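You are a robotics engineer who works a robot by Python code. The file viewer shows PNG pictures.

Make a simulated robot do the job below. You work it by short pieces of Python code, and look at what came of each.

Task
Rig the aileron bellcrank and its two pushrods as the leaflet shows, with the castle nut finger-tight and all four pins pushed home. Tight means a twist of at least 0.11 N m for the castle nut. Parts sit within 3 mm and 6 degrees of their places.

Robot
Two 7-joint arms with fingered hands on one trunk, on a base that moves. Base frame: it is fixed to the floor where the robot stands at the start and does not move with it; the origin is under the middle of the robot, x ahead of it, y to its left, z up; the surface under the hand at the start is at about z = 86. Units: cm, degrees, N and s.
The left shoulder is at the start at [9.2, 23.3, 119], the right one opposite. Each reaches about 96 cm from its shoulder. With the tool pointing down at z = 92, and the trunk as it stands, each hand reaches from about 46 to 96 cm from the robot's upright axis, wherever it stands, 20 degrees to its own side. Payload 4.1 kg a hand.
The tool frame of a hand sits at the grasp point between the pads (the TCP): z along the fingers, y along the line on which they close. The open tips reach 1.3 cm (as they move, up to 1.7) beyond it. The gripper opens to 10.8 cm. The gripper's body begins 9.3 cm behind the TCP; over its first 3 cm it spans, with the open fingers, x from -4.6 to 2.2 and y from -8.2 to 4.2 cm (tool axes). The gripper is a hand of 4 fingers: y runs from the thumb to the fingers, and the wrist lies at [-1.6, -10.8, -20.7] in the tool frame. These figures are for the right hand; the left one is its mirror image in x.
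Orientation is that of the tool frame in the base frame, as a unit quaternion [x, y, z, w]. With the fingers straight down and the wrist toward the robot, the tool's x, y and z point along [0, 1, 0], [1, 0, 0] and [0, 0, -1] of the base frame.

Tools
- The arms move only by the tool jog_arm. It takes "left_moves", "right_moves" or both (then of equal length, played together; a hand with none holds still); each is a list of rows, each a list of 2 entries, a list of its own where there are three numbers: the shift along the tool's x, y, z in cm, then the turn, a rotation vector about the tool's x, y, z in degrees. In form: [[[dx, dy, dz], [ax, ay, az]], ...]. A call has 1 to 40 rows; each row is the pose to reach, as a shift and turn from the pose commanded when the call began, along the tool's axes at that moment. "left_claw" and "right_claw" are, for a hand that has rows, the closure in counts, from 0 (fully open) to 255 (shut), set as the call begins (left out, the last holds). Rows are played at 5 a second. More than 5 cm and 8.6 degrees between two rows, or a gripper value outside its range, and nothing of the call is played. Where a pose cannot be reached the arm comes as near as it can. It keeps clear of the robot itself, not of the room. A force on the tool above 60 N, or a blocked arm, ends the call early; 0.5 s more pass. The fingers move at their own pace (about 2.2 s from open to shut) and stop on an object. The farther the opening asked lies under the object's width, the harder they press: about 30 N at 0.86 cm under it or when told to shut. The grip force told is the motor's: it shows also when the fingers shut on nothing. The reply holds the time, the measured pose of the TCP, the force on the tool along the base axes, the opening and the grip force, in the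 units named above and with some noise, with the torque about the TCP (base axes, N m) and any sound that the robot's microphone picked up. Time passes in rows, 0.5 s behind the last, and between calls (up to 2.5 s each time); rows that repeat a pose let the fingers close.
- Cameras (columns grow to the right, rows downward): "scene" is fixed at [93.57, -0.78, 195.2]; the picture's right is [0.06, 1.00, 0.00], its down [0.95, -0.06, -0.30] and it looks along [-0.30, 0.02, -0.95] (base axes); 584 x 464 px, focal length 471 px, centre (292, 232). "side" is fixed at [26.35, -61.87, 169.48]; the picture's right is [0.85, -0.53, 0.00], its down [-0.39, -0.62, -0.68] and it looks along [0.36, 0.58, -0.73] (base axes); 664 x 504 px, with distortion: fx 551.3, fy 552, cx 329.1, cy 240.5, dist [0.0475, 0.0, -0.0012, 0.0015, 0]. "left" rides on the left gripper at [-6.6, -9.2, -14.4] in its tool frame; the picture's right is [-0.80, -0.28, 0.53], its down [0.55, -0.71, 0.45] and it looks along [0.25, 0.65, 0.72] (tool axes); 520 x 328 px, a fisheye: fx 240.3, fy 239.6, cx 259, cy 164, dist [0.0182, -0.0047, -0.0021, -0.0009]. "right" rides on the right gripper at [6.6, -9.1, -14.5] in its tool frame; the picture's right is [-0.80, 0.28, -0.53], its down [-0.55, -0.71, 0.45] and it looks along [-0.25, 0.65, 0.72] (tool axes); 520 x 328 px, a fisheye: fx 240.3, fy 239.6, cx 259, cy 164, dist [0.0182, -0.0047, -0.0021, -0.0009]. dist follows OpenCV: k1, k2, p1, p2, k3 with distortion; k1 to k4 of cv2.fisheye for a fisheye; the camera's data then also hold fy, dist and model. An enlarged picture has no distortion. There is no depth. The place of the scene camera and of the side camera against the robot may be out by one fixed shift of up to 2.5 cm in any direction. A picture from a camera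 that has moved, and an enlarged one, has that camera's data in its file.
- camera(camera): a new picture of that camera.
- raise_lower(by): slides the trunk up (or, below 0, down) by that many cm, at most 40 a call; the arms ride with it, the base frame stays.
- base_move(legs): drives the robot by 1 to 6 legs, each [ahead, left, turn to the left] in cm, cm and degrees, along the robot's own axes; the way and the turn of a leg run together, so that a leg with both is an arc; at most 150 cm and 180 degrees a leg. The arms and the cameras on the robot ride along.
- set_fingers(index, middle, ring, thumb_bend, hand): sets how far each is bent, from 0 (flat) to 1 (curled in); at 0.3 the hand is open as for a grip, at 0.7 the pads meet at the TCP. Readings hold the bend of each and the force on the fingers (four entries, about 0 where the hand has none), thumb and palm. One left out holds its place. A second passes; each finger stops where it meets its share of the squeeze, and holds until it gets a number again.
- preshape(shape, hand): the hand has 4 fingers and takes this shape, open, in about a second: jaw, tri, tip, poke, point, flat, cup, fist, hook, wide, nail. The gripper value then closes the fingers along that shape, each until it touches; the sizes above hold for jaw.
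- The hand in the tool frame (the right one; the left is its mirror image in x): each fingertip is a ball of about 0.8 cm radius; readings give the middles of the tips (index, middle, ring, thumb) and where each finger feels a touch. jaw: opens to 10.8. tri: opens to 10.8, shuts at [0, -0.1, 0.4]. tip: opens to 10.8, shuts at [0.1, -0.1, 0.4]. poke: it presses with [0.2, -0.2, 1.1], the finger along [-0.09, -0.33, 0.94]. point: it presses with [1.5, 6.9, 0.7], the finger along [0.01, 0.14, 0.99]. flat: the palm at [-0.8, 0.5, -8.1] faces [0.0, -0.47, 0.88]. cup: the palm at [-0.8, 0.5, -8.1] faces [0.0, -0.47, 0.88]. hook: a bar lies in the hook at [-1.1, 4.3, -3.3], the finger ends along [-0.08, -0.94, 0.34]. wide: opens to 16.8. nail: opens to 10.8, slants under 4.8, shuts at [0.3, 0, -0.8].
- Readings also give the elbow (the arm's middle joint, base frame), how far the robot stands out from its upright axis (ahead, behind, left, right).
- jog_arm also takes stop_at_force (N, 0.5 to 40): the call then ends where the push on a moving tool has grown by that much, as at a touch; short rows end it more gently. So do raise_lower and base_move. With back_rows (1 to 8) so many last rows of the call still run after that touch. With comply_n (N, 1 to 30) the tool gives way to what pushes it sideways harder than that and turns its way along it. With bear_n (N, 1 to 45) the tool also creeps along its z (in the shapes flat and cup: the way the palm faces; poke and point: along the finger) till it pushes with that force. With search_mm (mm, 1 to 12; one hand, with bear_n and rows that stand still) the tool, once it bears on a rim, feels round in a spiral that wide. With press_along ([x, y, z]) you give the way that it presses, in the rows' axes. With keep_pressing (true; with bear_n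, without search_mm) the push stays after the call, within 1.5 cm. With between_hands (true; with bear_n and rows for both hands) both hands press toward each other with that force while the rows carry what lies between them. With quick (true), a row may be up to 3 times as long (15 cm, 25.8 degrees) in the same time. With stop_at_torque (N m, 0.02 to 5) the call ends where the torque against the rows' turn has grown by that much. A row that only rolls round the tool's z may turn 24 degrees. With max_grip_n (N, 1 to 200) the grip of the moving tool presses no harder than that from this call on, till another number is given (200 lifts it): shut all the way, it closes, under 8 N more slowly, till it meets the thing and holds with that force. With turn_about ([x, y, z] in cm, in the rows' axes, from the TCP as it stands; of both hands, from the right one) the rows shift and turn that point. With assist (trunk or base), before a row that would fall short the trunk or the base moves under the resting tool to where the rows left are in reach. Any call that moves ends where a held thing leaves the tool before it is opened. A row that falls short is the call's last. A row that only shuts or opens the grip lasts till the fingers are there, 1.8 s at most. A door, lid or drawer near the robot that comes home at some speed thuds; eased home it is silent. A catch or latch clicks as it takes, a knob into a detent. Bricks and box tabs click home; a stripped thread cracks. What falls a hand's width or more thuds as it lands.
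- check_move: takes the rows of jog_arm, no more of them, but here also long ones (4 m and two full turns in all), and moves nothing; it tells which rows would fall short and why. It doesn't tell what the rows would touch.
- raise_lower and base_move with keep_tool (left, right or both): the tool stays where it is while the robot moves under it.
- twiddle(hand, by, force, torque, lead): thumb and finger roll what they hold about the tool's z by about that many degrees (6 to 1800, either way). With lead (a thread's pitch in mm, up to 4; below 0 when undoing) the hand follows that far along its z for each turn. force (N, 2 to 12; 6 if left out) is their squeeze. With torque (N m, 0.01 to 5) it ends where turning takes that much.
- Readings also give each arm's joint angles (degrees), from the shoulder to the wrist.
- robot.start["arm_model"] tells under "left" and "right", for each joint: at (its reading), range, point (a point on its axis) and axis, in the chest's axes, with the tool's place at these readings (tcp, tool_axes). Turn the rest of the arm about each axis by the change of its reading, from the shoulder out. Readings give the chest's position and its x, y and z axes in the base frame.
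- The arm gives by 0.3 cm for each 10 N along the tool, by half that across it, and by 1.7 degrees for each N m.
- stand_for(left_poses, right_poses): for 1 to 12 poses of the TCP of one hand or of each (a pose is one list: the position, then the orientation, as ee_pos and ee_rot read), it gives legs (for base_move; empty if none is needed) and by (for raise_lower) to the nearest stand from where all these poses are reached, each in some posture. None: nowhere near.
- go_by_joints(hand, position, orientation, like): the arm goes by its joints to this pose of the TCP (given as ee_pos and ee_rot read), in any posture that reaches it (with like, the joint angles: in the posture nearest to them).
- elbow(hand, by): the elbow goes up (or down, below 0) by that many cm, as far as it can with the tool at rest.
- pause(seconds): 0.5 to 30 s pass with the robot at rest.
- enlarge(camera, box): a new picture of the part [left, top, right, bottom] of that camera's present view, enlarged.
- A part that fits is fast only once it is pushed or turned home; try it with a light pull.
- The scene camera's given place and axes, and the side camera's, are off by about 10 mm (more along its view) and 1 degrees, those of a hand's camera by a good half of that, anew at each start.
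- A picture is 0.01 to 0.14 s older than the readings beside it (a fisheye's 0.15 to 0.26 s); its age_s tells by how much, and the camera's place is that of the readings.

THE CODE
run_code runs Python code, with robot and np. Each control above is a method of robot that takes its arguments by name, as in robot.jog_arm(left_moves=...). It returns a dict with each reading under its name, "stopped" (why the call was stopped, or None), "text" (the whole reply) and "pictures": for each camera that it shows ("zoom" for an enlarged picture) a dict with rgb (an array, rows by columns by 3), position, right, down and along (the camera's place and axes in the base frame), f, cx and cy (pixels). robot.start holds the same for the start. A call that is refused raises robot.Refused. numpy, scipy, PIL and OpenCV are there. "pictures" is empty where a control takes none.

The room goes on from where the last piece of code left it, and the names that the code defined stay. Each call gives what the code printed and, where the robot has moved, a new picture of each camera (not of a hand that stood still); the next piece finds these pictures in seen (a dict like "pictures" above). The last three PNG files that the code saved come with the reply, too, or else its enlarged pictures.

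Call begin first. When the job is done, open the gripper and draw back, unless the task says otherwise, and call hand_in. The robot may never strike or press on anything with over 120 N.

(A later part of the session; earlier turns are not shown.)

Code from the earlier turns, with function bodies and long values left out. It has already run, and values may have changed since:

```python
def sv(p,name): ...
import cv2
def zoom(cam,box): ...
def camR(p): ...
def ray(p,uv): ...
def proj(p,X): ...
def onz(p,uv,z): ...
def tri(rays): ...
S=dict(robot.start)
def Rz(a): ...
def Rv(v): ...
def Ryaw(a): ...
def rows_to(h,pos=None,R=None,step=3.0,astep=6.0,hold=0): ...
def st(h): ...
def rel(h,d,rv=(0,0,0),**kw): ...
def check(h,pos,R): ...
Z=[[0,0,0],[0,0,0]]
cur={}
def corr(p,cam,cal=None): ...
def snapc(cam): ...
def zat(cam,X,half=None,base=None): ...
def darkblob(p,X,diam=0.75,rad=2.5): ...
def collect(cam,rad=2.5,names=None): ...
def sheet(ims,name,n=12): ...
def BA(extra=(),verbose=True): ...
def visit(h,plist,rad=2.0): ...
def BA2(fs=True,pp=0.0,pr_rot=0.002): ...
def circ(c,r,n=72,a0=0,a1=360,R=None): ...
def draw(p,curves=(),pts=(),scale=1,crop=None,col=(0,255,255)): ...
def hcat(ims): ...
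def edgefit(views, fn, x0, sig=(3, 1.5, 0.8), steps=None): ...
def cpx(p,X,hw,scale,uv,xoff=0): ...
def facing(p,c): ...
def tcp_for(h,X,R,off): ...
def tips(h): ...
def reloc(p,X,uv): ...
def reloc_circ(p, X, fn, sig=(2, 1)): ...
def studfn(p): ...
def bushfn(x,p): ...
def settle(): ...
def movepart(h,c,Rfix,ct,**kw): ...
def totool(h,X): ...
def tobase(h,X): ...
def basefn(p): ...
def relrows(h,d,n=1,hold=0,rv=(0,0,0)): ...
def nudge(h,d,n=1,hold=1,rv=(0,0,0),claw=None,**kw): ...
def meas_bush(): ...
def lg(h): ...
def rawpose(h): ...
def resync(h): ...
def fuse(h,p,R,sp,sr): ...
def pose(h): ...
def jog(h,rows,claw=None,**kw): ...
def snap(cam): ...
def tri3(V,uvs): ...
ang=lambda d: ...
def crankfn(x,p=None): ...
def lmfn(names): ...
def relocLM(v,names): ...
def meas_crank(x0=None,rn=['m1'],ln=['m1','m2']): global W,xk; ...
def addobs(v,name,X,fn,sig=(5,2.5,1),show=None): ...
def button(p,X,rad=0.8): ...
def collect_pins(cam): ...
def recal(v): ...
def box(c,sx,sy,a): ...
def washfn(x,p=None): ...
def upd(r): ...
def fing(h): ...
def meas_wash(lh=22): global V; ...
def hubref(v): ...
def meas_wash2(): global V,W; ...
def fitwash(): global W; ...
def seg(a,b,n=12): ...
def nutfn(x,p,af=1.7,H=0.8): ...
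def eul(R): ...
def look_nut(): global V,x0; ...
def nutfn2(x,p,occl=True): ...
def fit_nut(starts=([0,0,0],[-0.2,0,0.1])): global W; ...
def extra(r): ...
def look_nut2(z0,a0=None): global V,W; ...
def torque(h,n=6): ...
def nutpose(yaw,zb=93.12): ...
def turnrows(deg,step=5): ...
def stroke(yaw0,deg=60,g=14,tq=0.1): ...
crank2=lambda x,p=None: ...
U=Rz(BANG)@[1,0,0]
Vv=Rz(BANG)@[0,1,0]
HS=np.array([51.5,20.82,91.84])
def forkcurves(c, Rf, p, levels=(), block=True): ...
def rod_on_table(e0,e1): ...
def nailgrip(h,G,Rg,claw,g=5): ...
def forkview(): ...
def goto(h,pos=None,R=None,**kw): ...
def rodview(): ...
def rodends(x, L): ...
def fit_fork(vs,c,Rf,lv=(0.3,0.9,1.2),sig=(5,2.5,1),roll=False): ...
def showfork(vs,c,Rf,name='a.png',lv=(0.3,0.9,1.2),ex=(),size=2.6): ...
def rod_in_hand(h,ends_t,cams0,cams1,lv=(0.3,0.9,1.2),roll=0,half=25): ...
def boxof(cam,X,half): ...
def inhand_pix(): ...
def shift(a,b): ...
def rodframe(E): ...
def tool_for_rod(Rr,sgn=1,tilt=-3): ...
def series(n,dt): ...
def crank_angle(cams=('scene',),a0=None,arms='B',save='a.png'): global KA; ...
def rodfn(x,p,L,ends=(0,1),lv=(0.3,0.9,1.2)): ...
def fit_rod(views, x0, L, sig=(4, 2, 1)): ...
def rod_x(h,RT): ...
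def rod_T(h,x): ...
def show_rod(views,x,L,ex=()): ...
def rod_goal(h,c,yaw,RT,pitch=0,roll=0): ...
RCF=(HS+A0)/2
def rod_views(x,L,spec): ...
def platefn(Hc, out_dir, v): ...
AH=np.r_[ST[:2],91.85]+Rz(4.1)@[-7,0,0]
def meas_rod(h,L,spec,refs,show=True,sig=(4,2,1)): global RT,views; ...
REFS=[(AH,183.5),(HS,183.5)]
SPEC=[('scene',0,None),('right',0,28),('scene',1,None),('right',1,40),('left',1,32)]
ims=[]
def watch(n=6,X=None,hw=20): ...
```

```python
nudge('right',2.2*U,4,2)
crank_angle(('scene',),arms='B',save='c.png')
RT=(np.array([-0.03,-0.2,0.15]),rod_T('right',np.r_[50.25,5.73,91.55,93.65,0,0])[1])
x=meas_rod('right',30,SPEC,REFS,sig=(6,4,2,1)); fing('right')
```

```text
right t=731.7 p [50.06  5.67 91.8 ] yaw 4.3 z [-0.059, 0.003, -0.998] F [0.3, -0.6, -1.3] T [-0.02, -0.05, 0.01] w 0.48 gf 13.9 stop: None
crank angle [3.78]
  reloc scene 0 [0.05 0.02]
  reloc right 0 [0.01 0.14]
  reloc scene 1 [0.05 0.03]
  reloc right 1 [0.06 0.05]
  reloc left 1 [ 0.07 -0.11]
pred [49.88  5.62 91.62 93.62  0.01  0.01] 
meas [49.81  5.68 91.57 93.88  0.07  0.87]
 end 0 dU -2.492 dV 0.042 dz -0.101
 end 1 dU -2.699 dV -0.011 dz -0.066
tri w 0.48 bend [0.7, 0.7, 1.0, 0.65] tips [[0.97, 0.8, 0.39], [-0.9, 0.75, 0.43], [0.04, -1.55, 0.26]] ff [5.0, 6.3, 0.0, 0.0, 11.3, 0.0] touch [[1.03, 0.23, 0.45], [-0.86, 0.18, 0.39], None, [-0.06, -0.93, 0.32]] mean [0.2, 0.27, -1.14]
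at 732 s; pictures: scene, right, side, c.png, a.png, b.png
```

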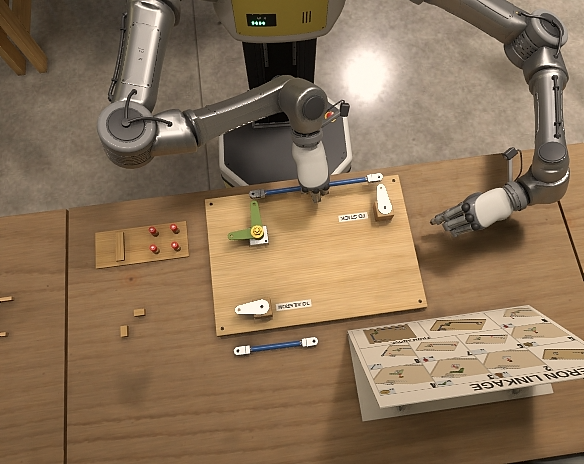

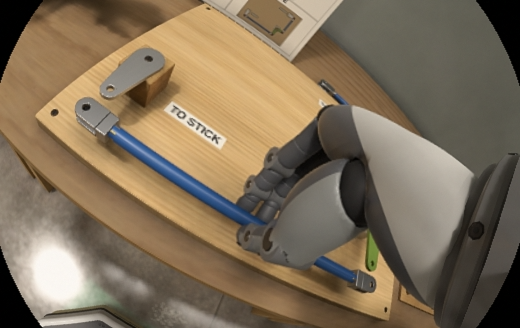

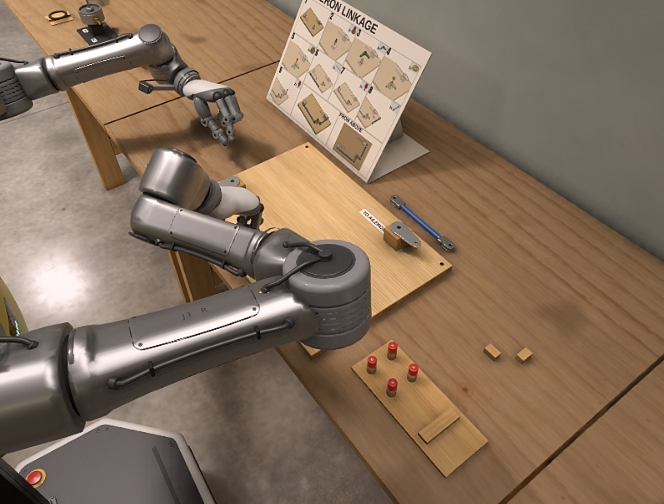

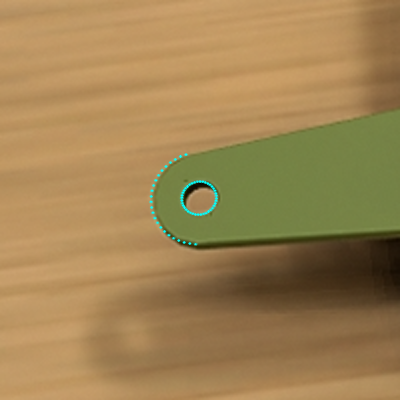

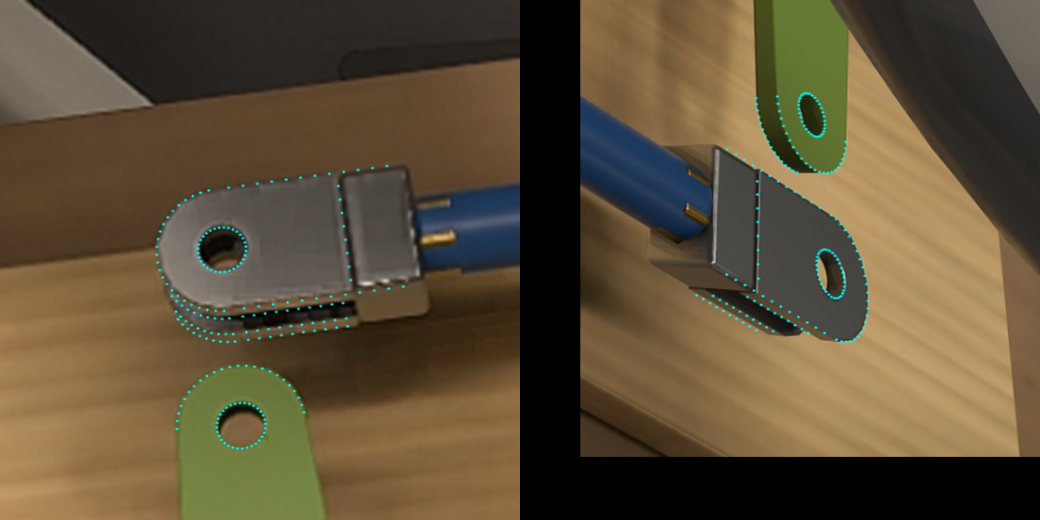

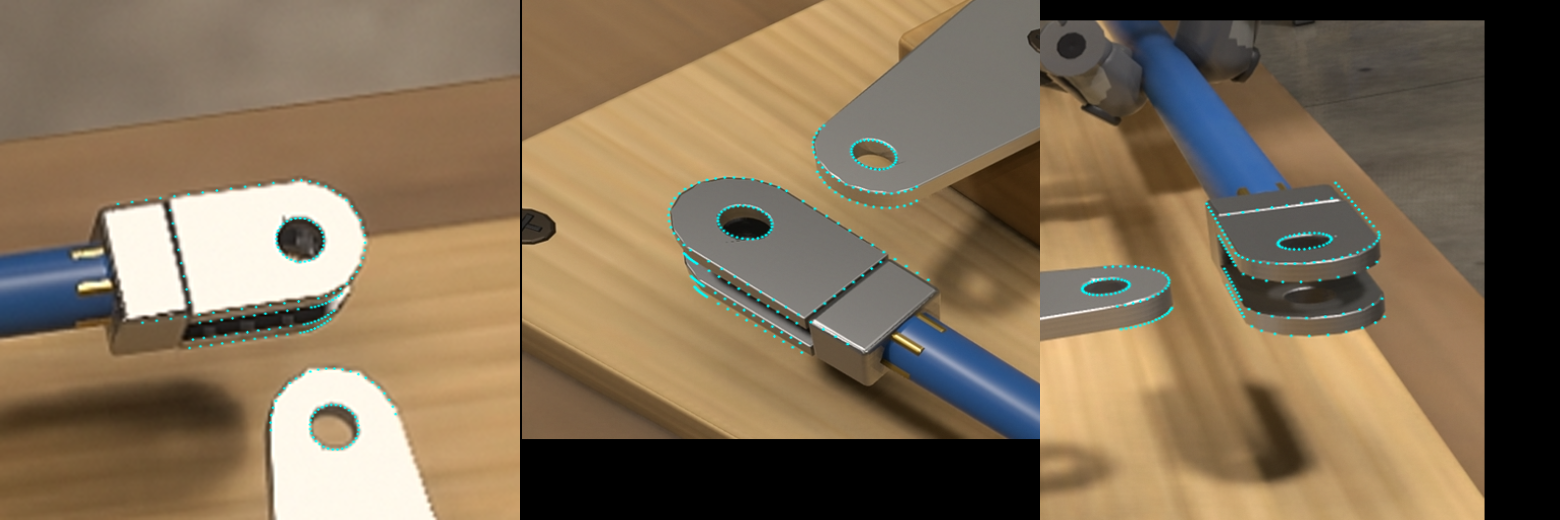

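```python
goto('right',*rod_goal('right',RCF-2.05*U,93.49,RT,roll=0.8),step=0.25,hold=3)
x=meas_rod('right',30,SPEC,REFS); fing('right')
```

```text
right t=733.4 p [50.65  5.7  91.85] yaw 3.9 z [-0.058, 0.003, -0.998] F [-0.6, -0.1, -1.1] T [-0.04, 0.02, 0.0] w 0.47 gf 13.4 stop: None
  reloc scene 0 [0.05 0.02]
  reloc right 0 [0.06 0.19]
  reloc scene 1 [0.05 0.02]
  reloc right 1 [-0.09  0.04]
  reloc left 1 [ 0.07 -0.12]
pred [50.36  5.74 91.65 93.45  0.02  0.87] 
meas [50.33  5.72 91.67 92.32 -0.59  0.89]
 end 0 dU -2.383 dV 0.060 dz 0.176
 end 1 dU -1.774 dV -0.002 dz -0.133
tri w 0.47 bend [0.69, 0.7, 1.0, 0.65] tips [[0.97, 0.8, 0.39], [-0.97, 0.77, 0.29], [0.04, -1.55, 0.26]] ff [5.4, 6.4, 0.1, 0.0, 11.8, 0.1] touch [[1.02, 0.19, 0.36], [-0.95, 0.23, 0.33], None, [-0.04, -0.88, 0.46]] mean [0.12, -0.2, -0.78]
at 733 s; pictures: scene, right, side, a.png, b.png
```

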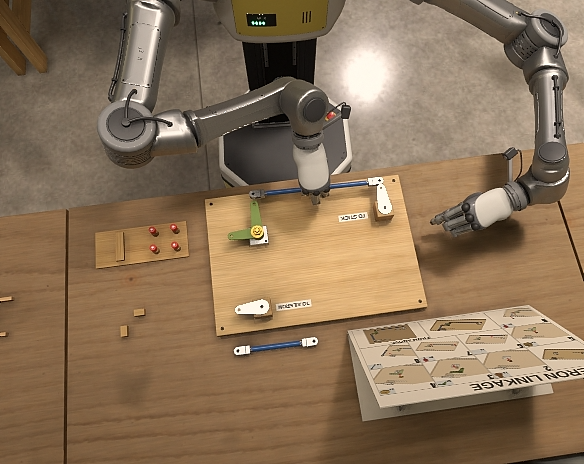

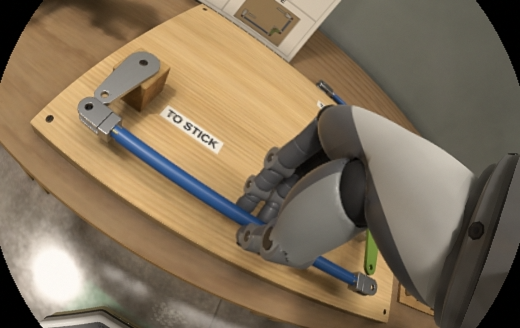

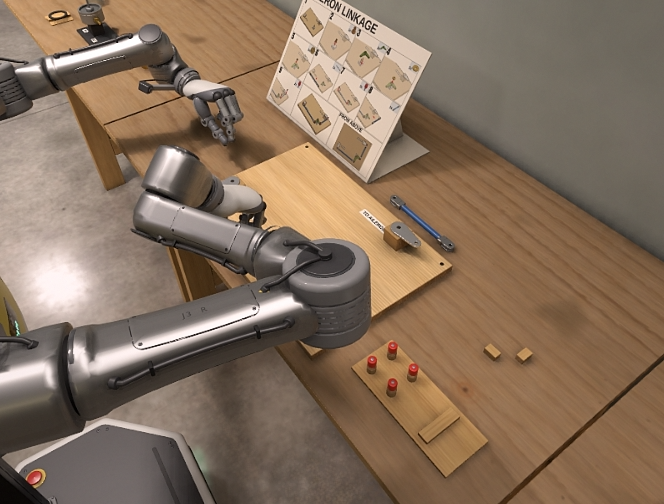

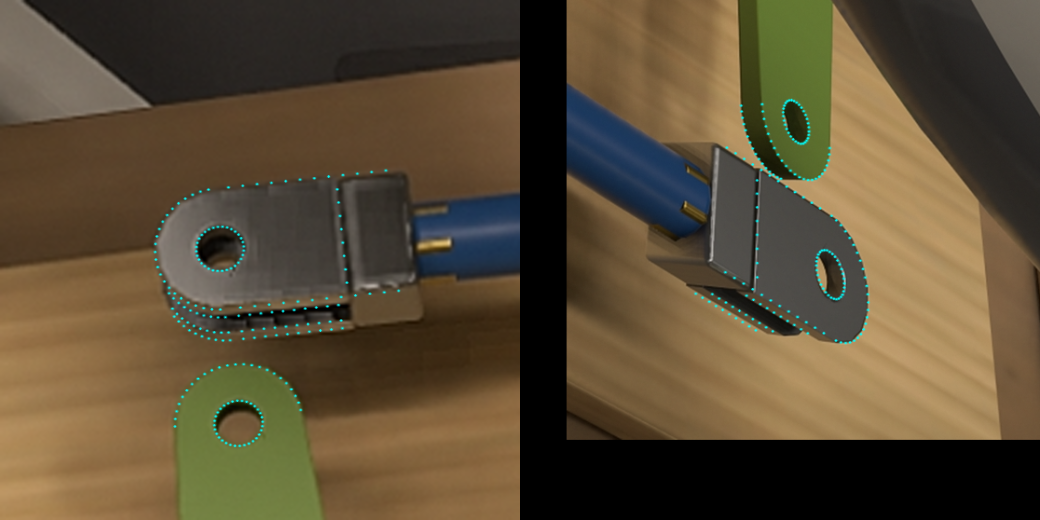

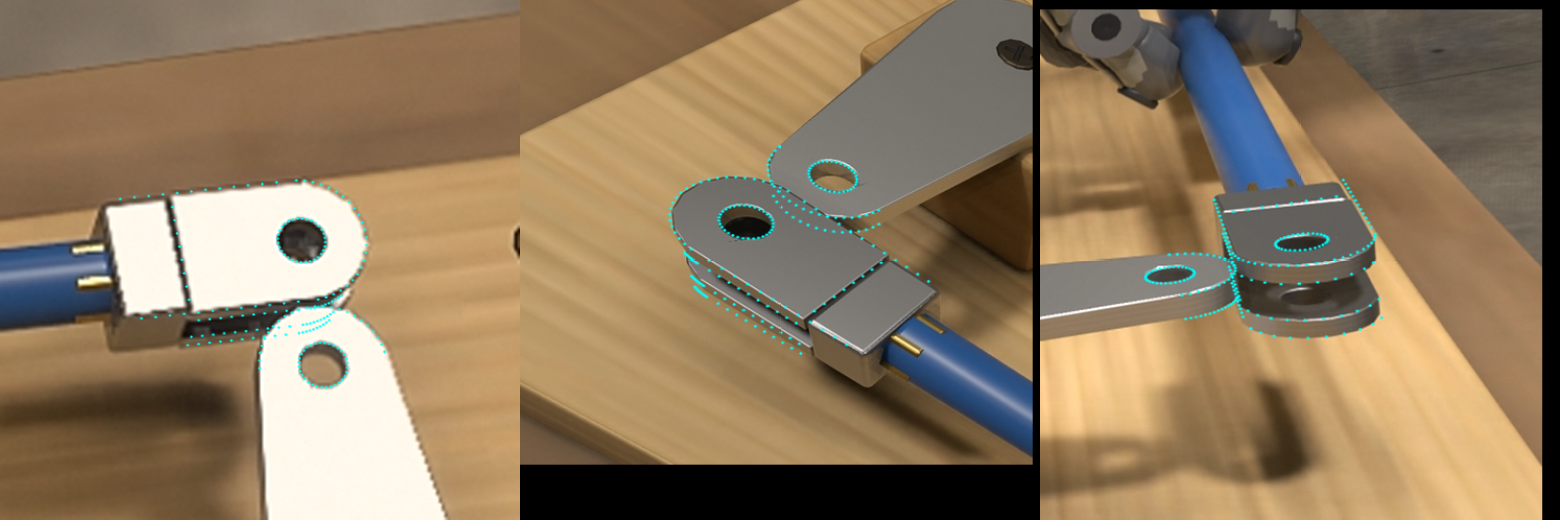

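```python
c=x[:3].copy(); c[2]=91.65
goto('right',*rod_goal('right',c-0.05*U,x[3],RT,roll=0.8),step=0.25,hold=1)
nudge('right',0.45*U,3,1)
x=meas_rod('right',30,SPEC,REFS); fing('right')
```

```text
right t=734.3 p [50.59  5.73 91.83] yaw 3.9 z [-0.057, 0.013, -0.998] F [0.4, 0.1, -1.2] T [0.0, 0.0, -0.01] w 0.47 gf 13.9 stop: None
right t=735.6 p [51.04  5.75 91.85] yaw 3.9 z [-0.057, 0.013, -0.998] F [0.7, 0.2, -1.1] T [0.03, -0.04, 0.01] w 0.47 gf 13.8 stop: None
  reloc scene 0 [0.05 0.02]
  reloc right 0 [0.1  0.08]
pred [50.74  5.71 91.68 92.29 -0.09  0.69] 
meas [50.78  5.57 91.65 92.29  0.03  0.33]
 end 0 dU -1.957 dV -0.123 dz -0.010
 end 1 dU -1.329 dV -0.183 dz 0.008
tri w 0.47 bend [0.69, 0.7, 1.0, 0.65] tips [[0.97, 0.8, 0.39], [-0.97, 0.77, 0.29], [0.04, -1.55, 0.26]] ff [5.7, 6.1, 0.0, 0.0, 11.8, 0.1] touch [[1.01, 0.35, 0.41], [-0.95, 0.09, 0.4], None, [0.03, -0.95, 0.4]] mean None
at 736 s; pictures: scene, right, side, a.png, b.png
```

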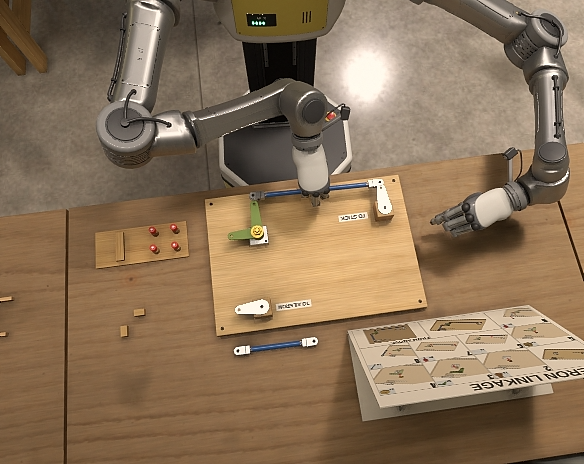

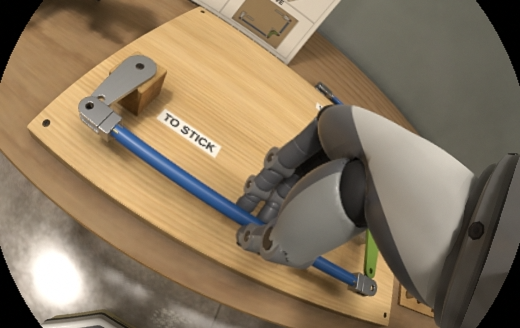

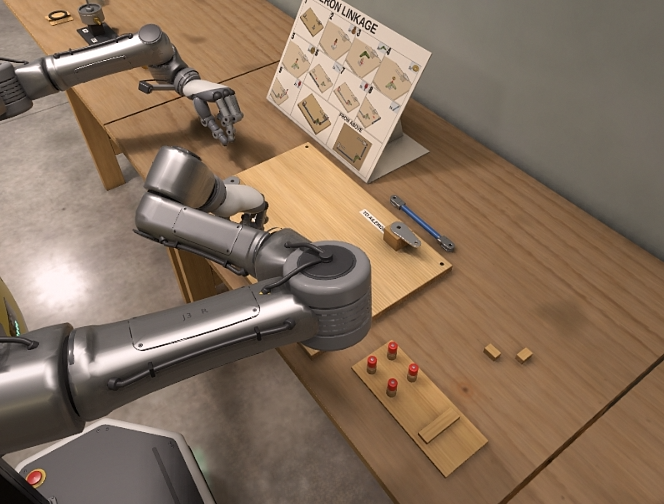

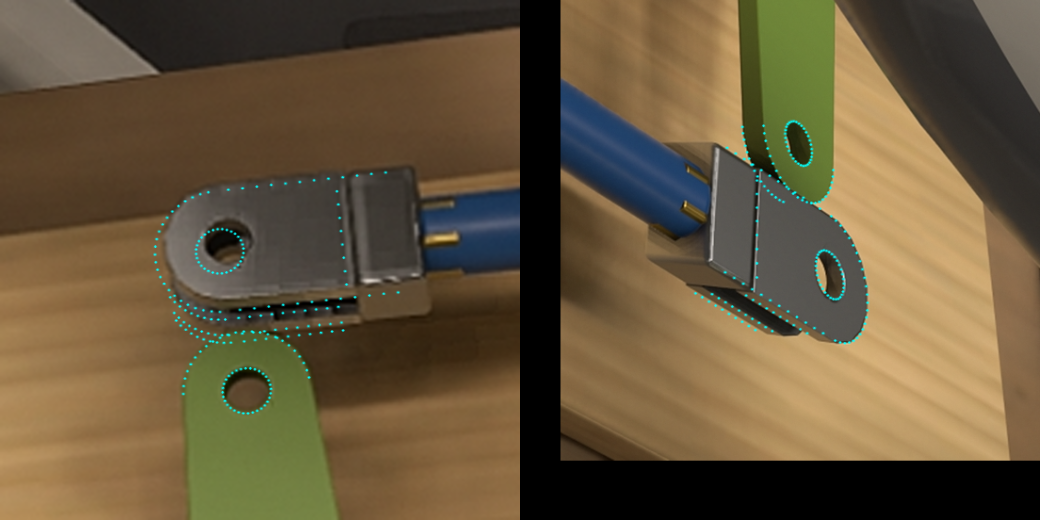

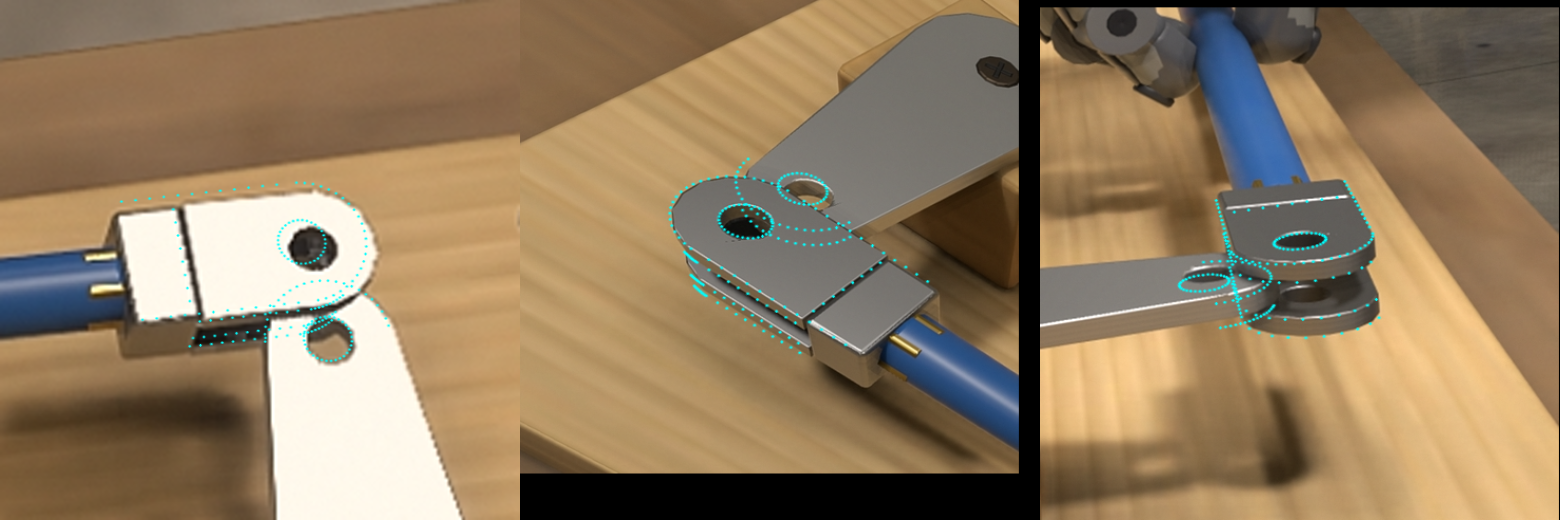

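```python
nudge('right',0.6*U,4,1,rv=(0,0,0.5))
def looks(spec,name='a.png',size=520):
    ims=[]
    for cc in set(s[0] for s in spec): snap(cc)
    vs=[]
    for cc,X,hf in spec:
        v=zat(cc,np.array(X,float),hf); vs.append(v); im=v['rgb']; h_,w_=im.shape[:2]; m=min(h_,w_)
        ims.append(cv2.resize(im[(h_-m)//2:(h_+m)//2,(w_-m)//2:(w_+m)//2],(size,size),interpolation=cv2.INTER_CUBIC))
    sv(hcat(ims),name); return vs
looks([('scene',AH-0.7*U,(16,16)),('right',AH-0.7*U,22)],'a.png')
looks([('scene',HS-0.7*U,(16,16)),('right',HS-0.7*U,30),('left',HS-0.7*U,25)],'b.png'); fing('right')
```

```text
right t=737.1 p [51.63  5.76 91.86] yaw 4.4 z [-0.056, 0.011, -0.998] F [-0.6, 0.6, -0.7] T [0.02, -0.02, 0.01] w 0.6 gf 14.1 stop: None
tri w 0.6 bend [0.7, 0.7, 1.0, 0.65] tips [[0.97, 0.8, 0.39], [-0.97, 0.77, 0.29], [0.04, -1.55, 0.26]] ff [5.7, 6.2, 0.1, 0.1, 11.8, 0.0] touch [[1.04, 0.14, 0.39], [-1.01, 0.19, 0.46], None, [0.0, -0.92, 0.33]] mean None
at 737 s; pictures: scene, right, side, a.png, b.png
```

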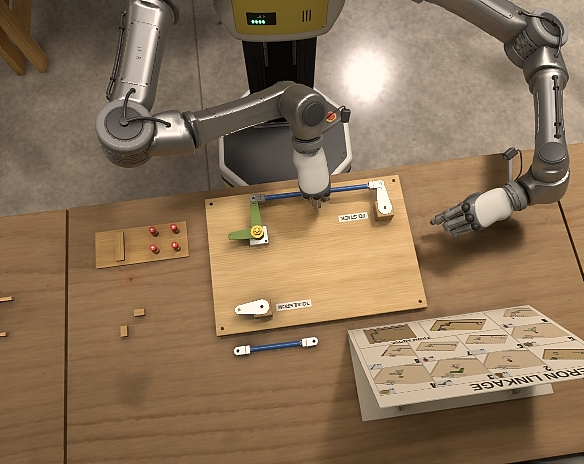

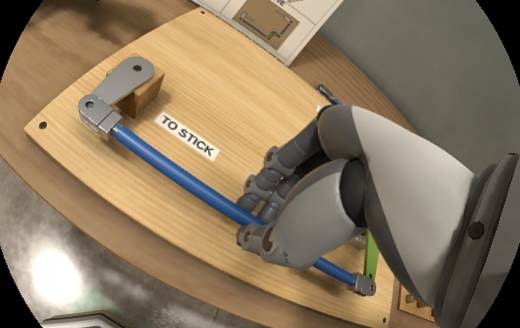

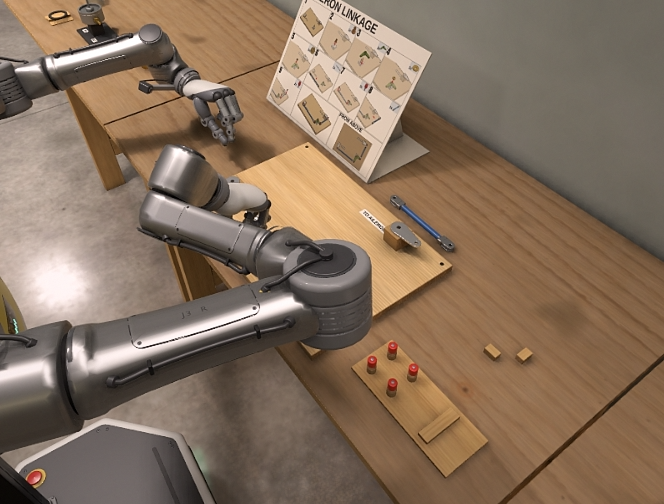

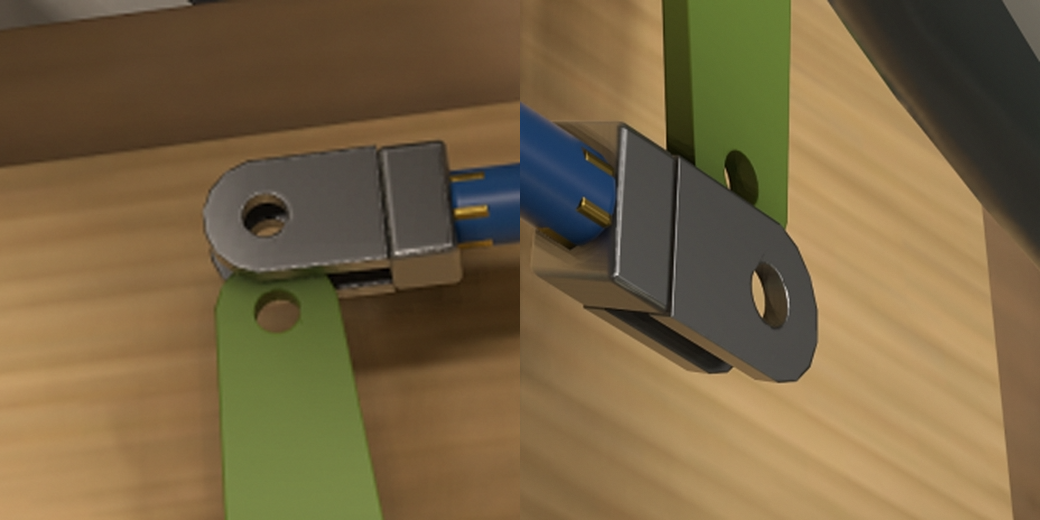

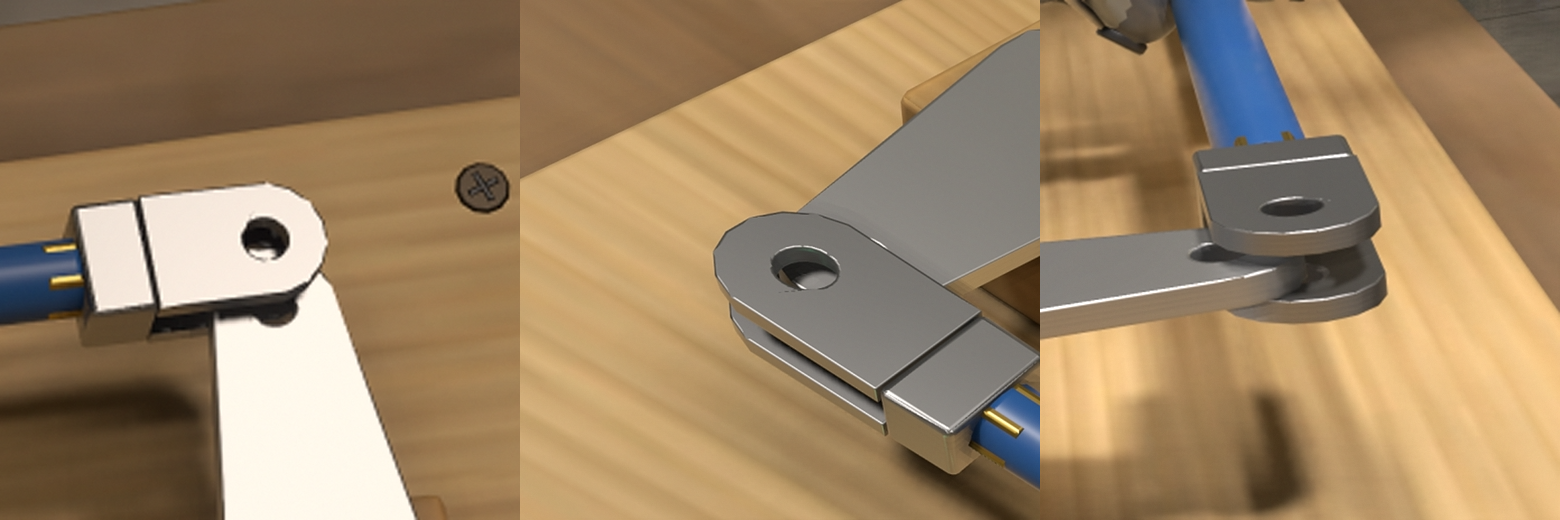

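```python
def unreloc(X,d):
    p=corr(cur['scene'],'scene'); o=p['position']; dd=(X-o)/np.linalg.norm(X-o); a=np.cross(dd,[0,0,1]);a/=np.linalg.norm(a); b=np.cross(dd,a)
    return onz(p,proj(p,X+a*d[0]+b*d[1]),X[2])
HSs=unreloc(HS,[0.052,0.023]); AHs=unreloc(AH,[0.05,0.02]); print(HSs,AHs,np.linalg.norm(HSs-AHs))
def topfn(c,a,hole=True):
    Rf=Rz(a); L=lambda u,v:c+Rf@[u,v,0]
    o=[circ(c,0.88,24,a-85,a+85),seg(L(0,0.9),L(-1.7,0.9)),seg(L(0,-0.9),L(-1.7,-0.9)),seg(L(-1.7,-0.9),L(-1.7,0.9),8)]
    return o+([circ(c,0.335,32)] if hole else [])
def forks_scene(E,z,refs=None,name='a.png',sig=(5,3,1.5,0.8),hole=(True,True)):
    snap('scene'); a=ang(np.array(E[1])-np.array(E[0])); out=[]; ims=[]
    for k,(e,a0) in enumerate([(E[0],a+180),(E[1],a)]):
        v=zat('scene',np.r_[e[:2],z])
        x=edgefit([v],lambda x,p:topfn(np.r_[x,z],a0,hole[k]),np.array(e[:2]),sig=sig,steps=[.02,.02]); c=np.r_[x,z]; out.append(c)
        ims.append(draw(v,topfn(c,a0),pts=[] if refs is None else [np.r_[refs[k][:2],z]],crop=(c,65),scale=4))
        if refs is not None: d=c-refs[k]; print(' end',k,c,'dU %.3f dV %.3f'%(d@U,d@Vv))
    print(' len %.3f dir %.2f'%(np.linalg.norm(out[1]-out[0]),ang(out[1]-out[0]))); sv(hcat(ims),name); return out
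E=forks_scene([AHs-1.25*U,HSs-0.85*U],92.25,[AHs,HSs])
v=zat('scene',AH); xa=edgefit([v],lambda x,p:[circ(np.r_[x,91.85],0.335,32)],AHs[:2],sig=(2,1,0.7)); print('hole A',xa)
sv(draw(v,[circ(np.r_[xa,91.85],0.335,32)],crop=(AH,65),scale=4),'b.png')
```

```text
[51.55 20.85 91.85] [53.34 -9.12 91.85] 30.03132952531497
 end 0 [52.01 -9.18 92.25] dU -1.330 dV 0.022
 end 1 [50.68 20.78 92.25] dU -0.871 dV -0.024
 len 29.990 dir 92.55
hole A [53.34 -9.11]
at 737 s; pictures: a.png, b.png
```

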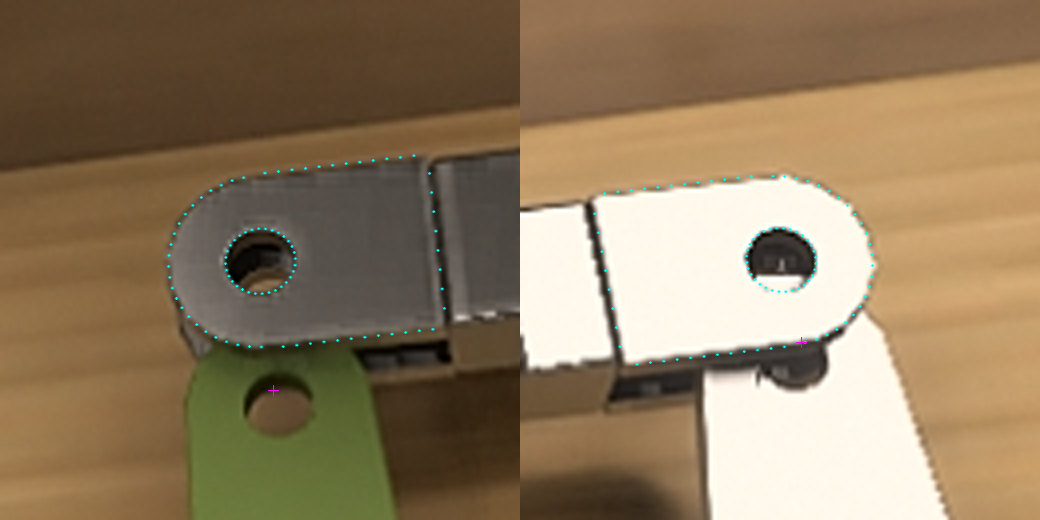

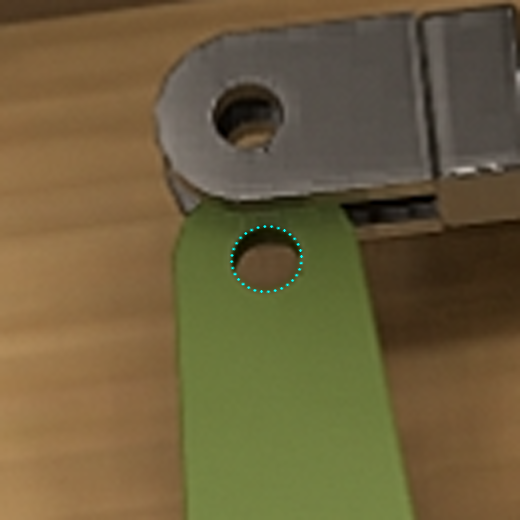

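```python
AHs=np.r_[xa,91.85]
nudge('right',1.08*U,6,2,rv=(0,0,0.88))
E=forks_scene([AHs,HSs],92.25,[AHs,HSs]); fing('right'); print(torque('right',2))
```

```text
right t=739.2 p [52.7   5.84 91.85] yaw 5.2 z [-0.055, 0.011, -0.998] F [0.1, 0.6, -1.1] T [0.0, 0.01, 0.02] w 0.6 gf 14.1 stop: None
 end 0 [53.39 -9.05 92.25] dU 0.051 dV 0.061
 end 1 [51.48 20.89 92.25] dU -0.065 dV 0.042
 len 30.000 dir 93.65
tri w 0.6 bend [0.7, 0.7, 1.0, 0.65] tips [[0.97, 0.8, 0.39], [-0.97, 0.77, 0.29], [0.04, -1.55, 0.26]] ff [5.8, 6.4, 0.1, 0.0, 12.0, 0.0] touch [[0.98, 0.19, 0.41], [-0.97, 0.21, 0.48], None, [0.04, -0.89, 0.28]] mean [-0.08, 0.33, -0.91]
(array([-0.01, -0.01,  0.  ]), array([-0.04, -0.35, -1.04]))
at 740 s; pictures: scene, right, side, a.png
```

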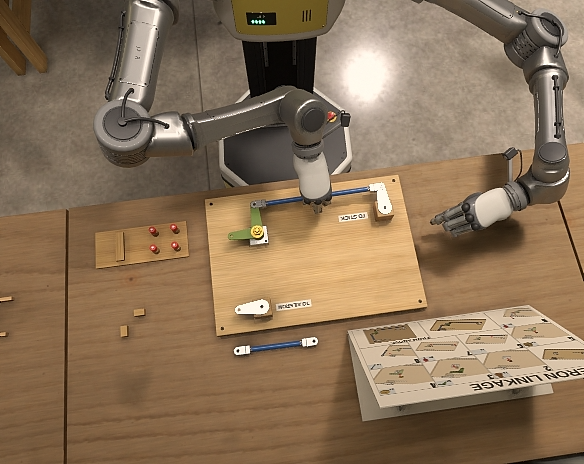

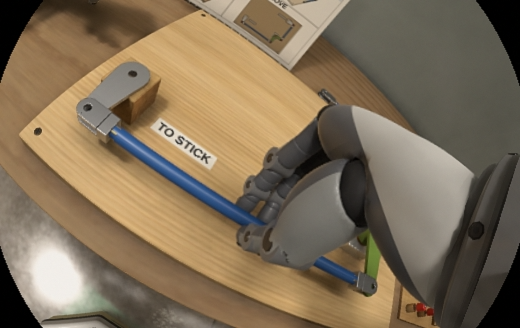

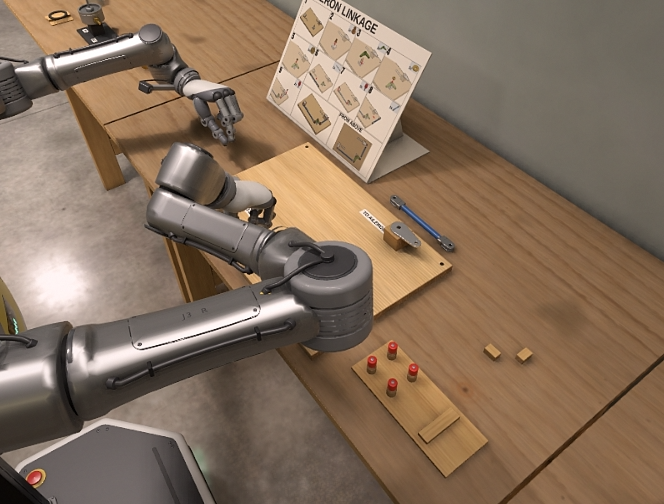

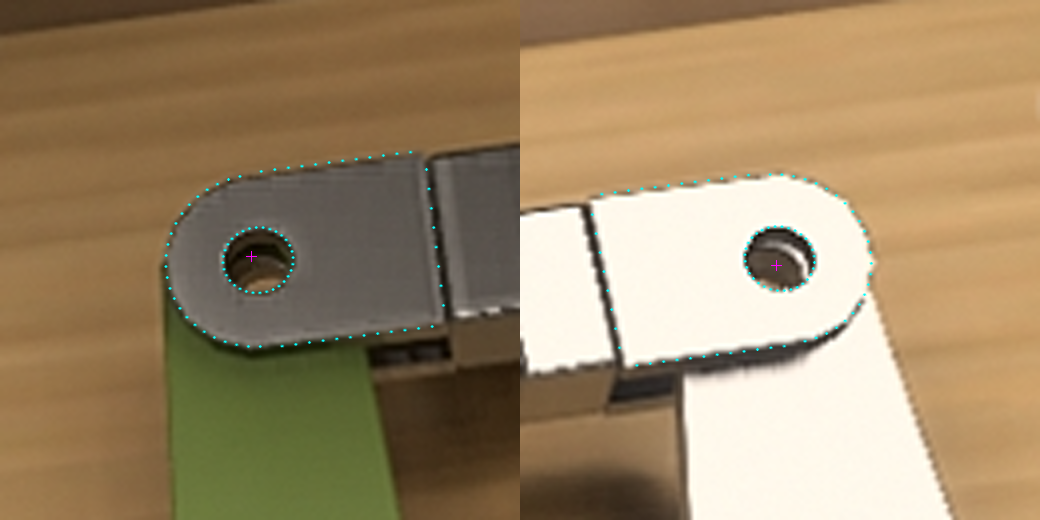

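```python
nudge('right',-0.05*Vv+np.array([0,0,-0.08]),1,2,rv=(0,0,-0.2))
jog('right',[Z]*6,255,max_grip_n=4); st('right'); fing('right')
E=forks_scene([AHs,HSs],92.17,[AHs,HSs]); print(torque('right',2))
```

```text
right t=741.4 p [52.7   5.8  91.77] yaw 5.1 z [-0.056, 0.011, -0.998] F [0.8, 0.7, -1.1] T [-0.03, 0.02, -0.01] w 0.5 gf 14.6 stop: None
right t=743.0 p [52.7   5.8  91.77] yaw 5.1 z [-0.056, 0.011, -0.998] F [-0.1, 0.2, -0.8] T [-0.01, -0.02, 0.0] w 0.46 gf 4.4 stop: None
tri w 0.46 bend [0.69, 0.69, 1.0, 0.65] tips [[0.92, 0.79, 0.55], [-0.92, 0.8, 0.48], [0.07, -1.55, 0.34]] ff [1.8, 2.7, 0.1, 0.0, 4.4, 0.0] touch [[0.92, 0.2, 0.37], [-0.97, 0.21, 0.38], None, [-0.03, -0.86, 0.37]] mean [-0.02, 0.0, -0.44]
 end 0 [53.62 -9.12 92.17] dU 0.272 dV -0.028
 end 1 [51.34 20.79 92.17] dU -0.209 dV -0.053
 len 29.997 dir 94.35
(array([0.  , 0.01, 0.04]), array([-0.19, -0.09,  0.27]))
at 744 s; pictures: scene, side, a.png
```

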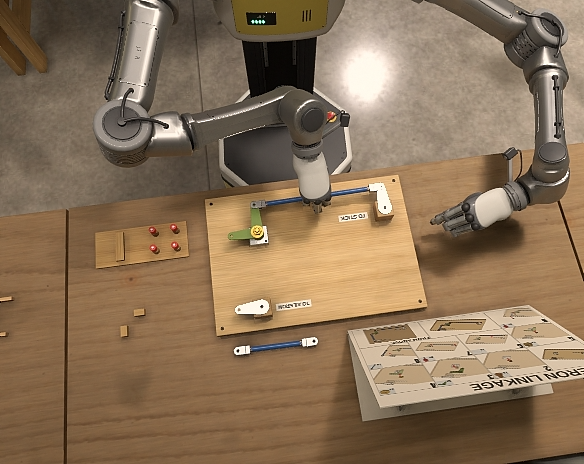

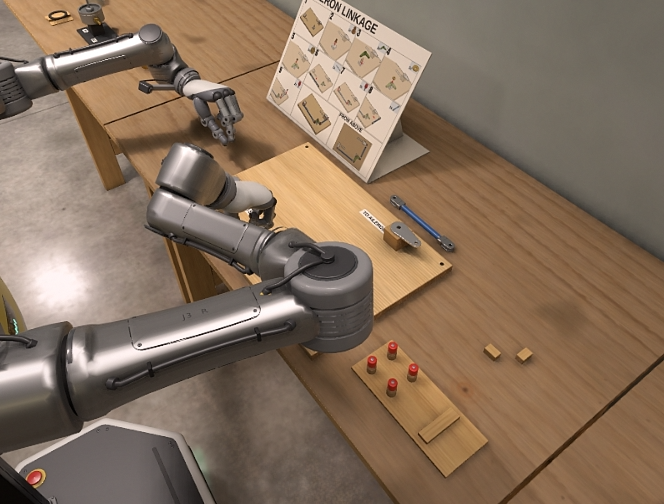

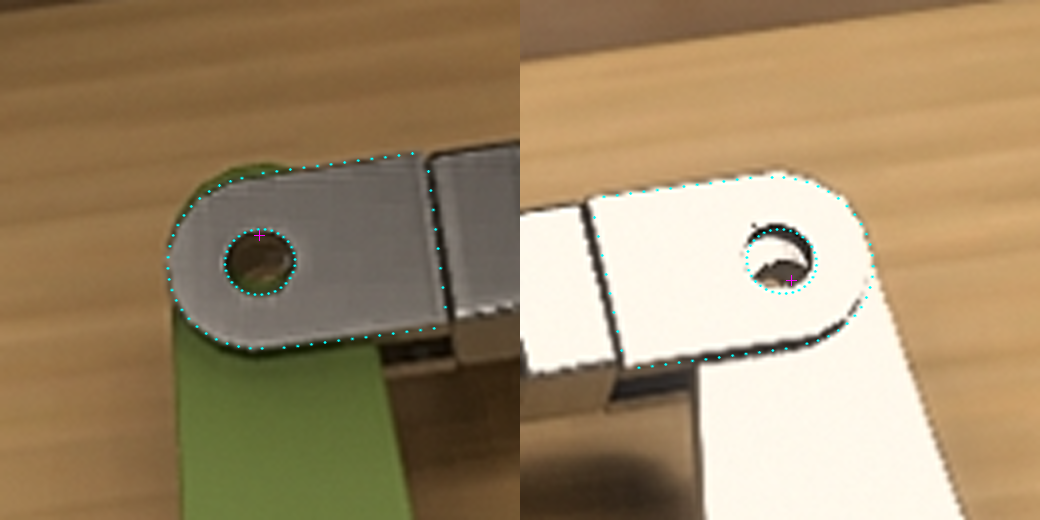

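```python
def trim(h,refs,z,n=3,tol=0.06,E0=None):
    E=E0
    for i in range(n+1):
        E=forks_scene(refs if E is None else E,z,refs)
        d=[E[k]-refs[k] for k in (0,1)]
        if max(np.linalg.norm(q[:2]) for q in d)<tol or i==n: return E
        a=ang(refs[1]-refs[0])-ang(E[1]-E[0]); m=-(d[0]+d[1])/2; m[2]=0
        c=(E[0]+E[1])/2; p,R=pose(h); m=m+(Rz(a)@(p-c)-(p-c))
        nudge(h,m,2,2,rv=(0,0,a)); E=None
E=trim('right',[AHs,HSs],92.16,n=2,E0=E); fing('right')
```

```text
end 0 [53.61 -9.12 92.16] dU 0.269 dV -0.029
 end 1 [51.33 20.79 92.16] dU -0.218 dV -0.053
 len 29.999 dir 94.36
right t=745.4 p [52.67  5.83 91.77] yaw 4.2 z [-0.056, 0.012, -0.998] F [0.7, 0.6, -0.6] T [-0.03, 0.02, 0.03] w 0.55 gf 3.9 stop: None
 end 0 [53.58 -9.11 92.16] dU 0.234 dV -0.010
 end 1 [51.28 20.8  92.16] dU -0.271 dV -0.040
 len 29.993 dir 94.39
right t=746.7 p [52.69  5.87 91.79] yaw 3.2 z [-0.056, 0.013, -0.998] F [0.1, -0.6, -1.2] T [-0.01, -0.03, 0.02] w 0.63 gf 3.6 stop: None
 end 0 [53.37 -9.04 92.16] dU 0.029 dV 0.075
 end 1 [51.52 20.89 92.16] dU -0.021 dV 0.042
 len 29.986 dir 93.52
tri w 0.63 bend [0.69, 0.69, 1.0, 0.65] tips [[0.97, 0.85, 0.38], [-0.92, 0.8, 0.48], [0.02, -1.61, 0.26]] ff [1.3, 3.2, 0.0, 0.1, 4.4, 0.0] touch [[0.98, 0.19, 0.43], [-0.94, 0.23, 0.44], None, [-0.06, -0.93, 0.44]] mean [-0.11, -0.1, -0.6]
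at 747 s; pictures: scene, side, a.png
```

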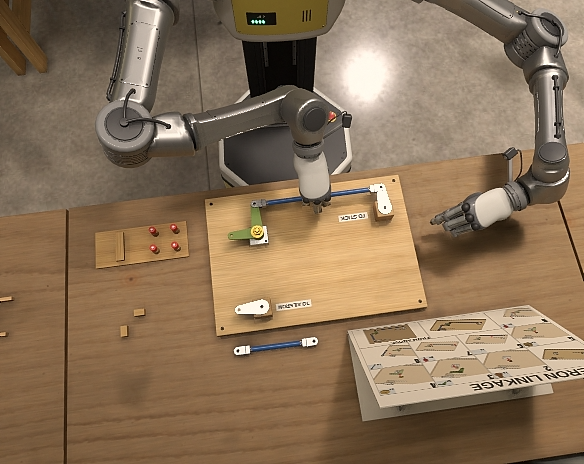

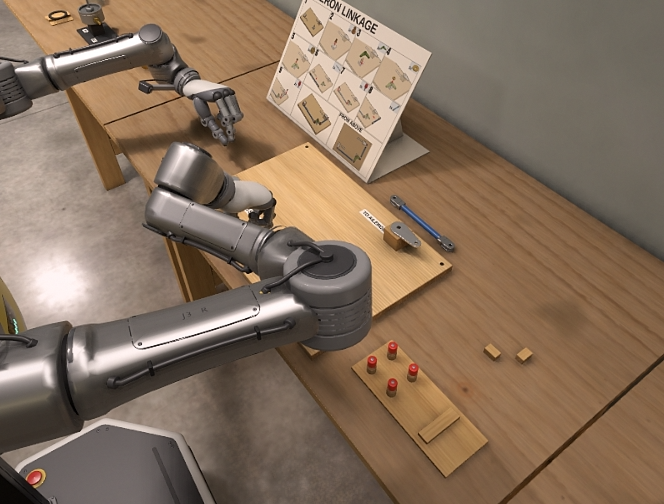

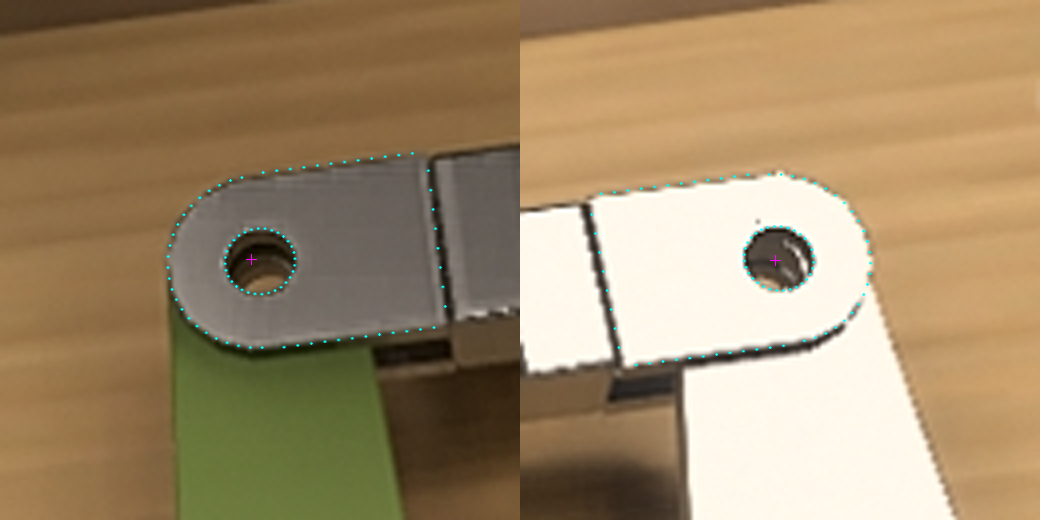

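```python
nudge('right',-0.055*Vv,1,1)
jog('right',[Z]*5,175); fing('right')
E=forks_scene([AHs,HSs],92.15,[AHs,HSs])
```

```text
right t=747.6 p [52.7   5.81 91.79] yaw 3.3 z [-0.055, 0.013, -0.998] F [0.6, 0.4, -0.6] T [-0.02, 0.03, 0.01] w 0.74 gf 4.1 stop: None
tri w 3.22 bend [0.57, 0.58, 0.95, 0.58] tips [[0.99, 2.44, 0.4], [-0.94, 2.39, 0.44], [-0.2, -2.54, 0.31]] ff [0.0, 0.0, 0.1, 0.0, 0.0, 0.0] touch None mean [-0.1, 0.06, -0.03]
 end 0 [53.44 -9.07 92.15] dU 0.098 dV 0.036
 end 1 [52.06 20.82 92.15] dU 0.511 dV -0.061
 len 29.926 dir 92.64
at 750 s; pictures: scene, right, side, a.png
```

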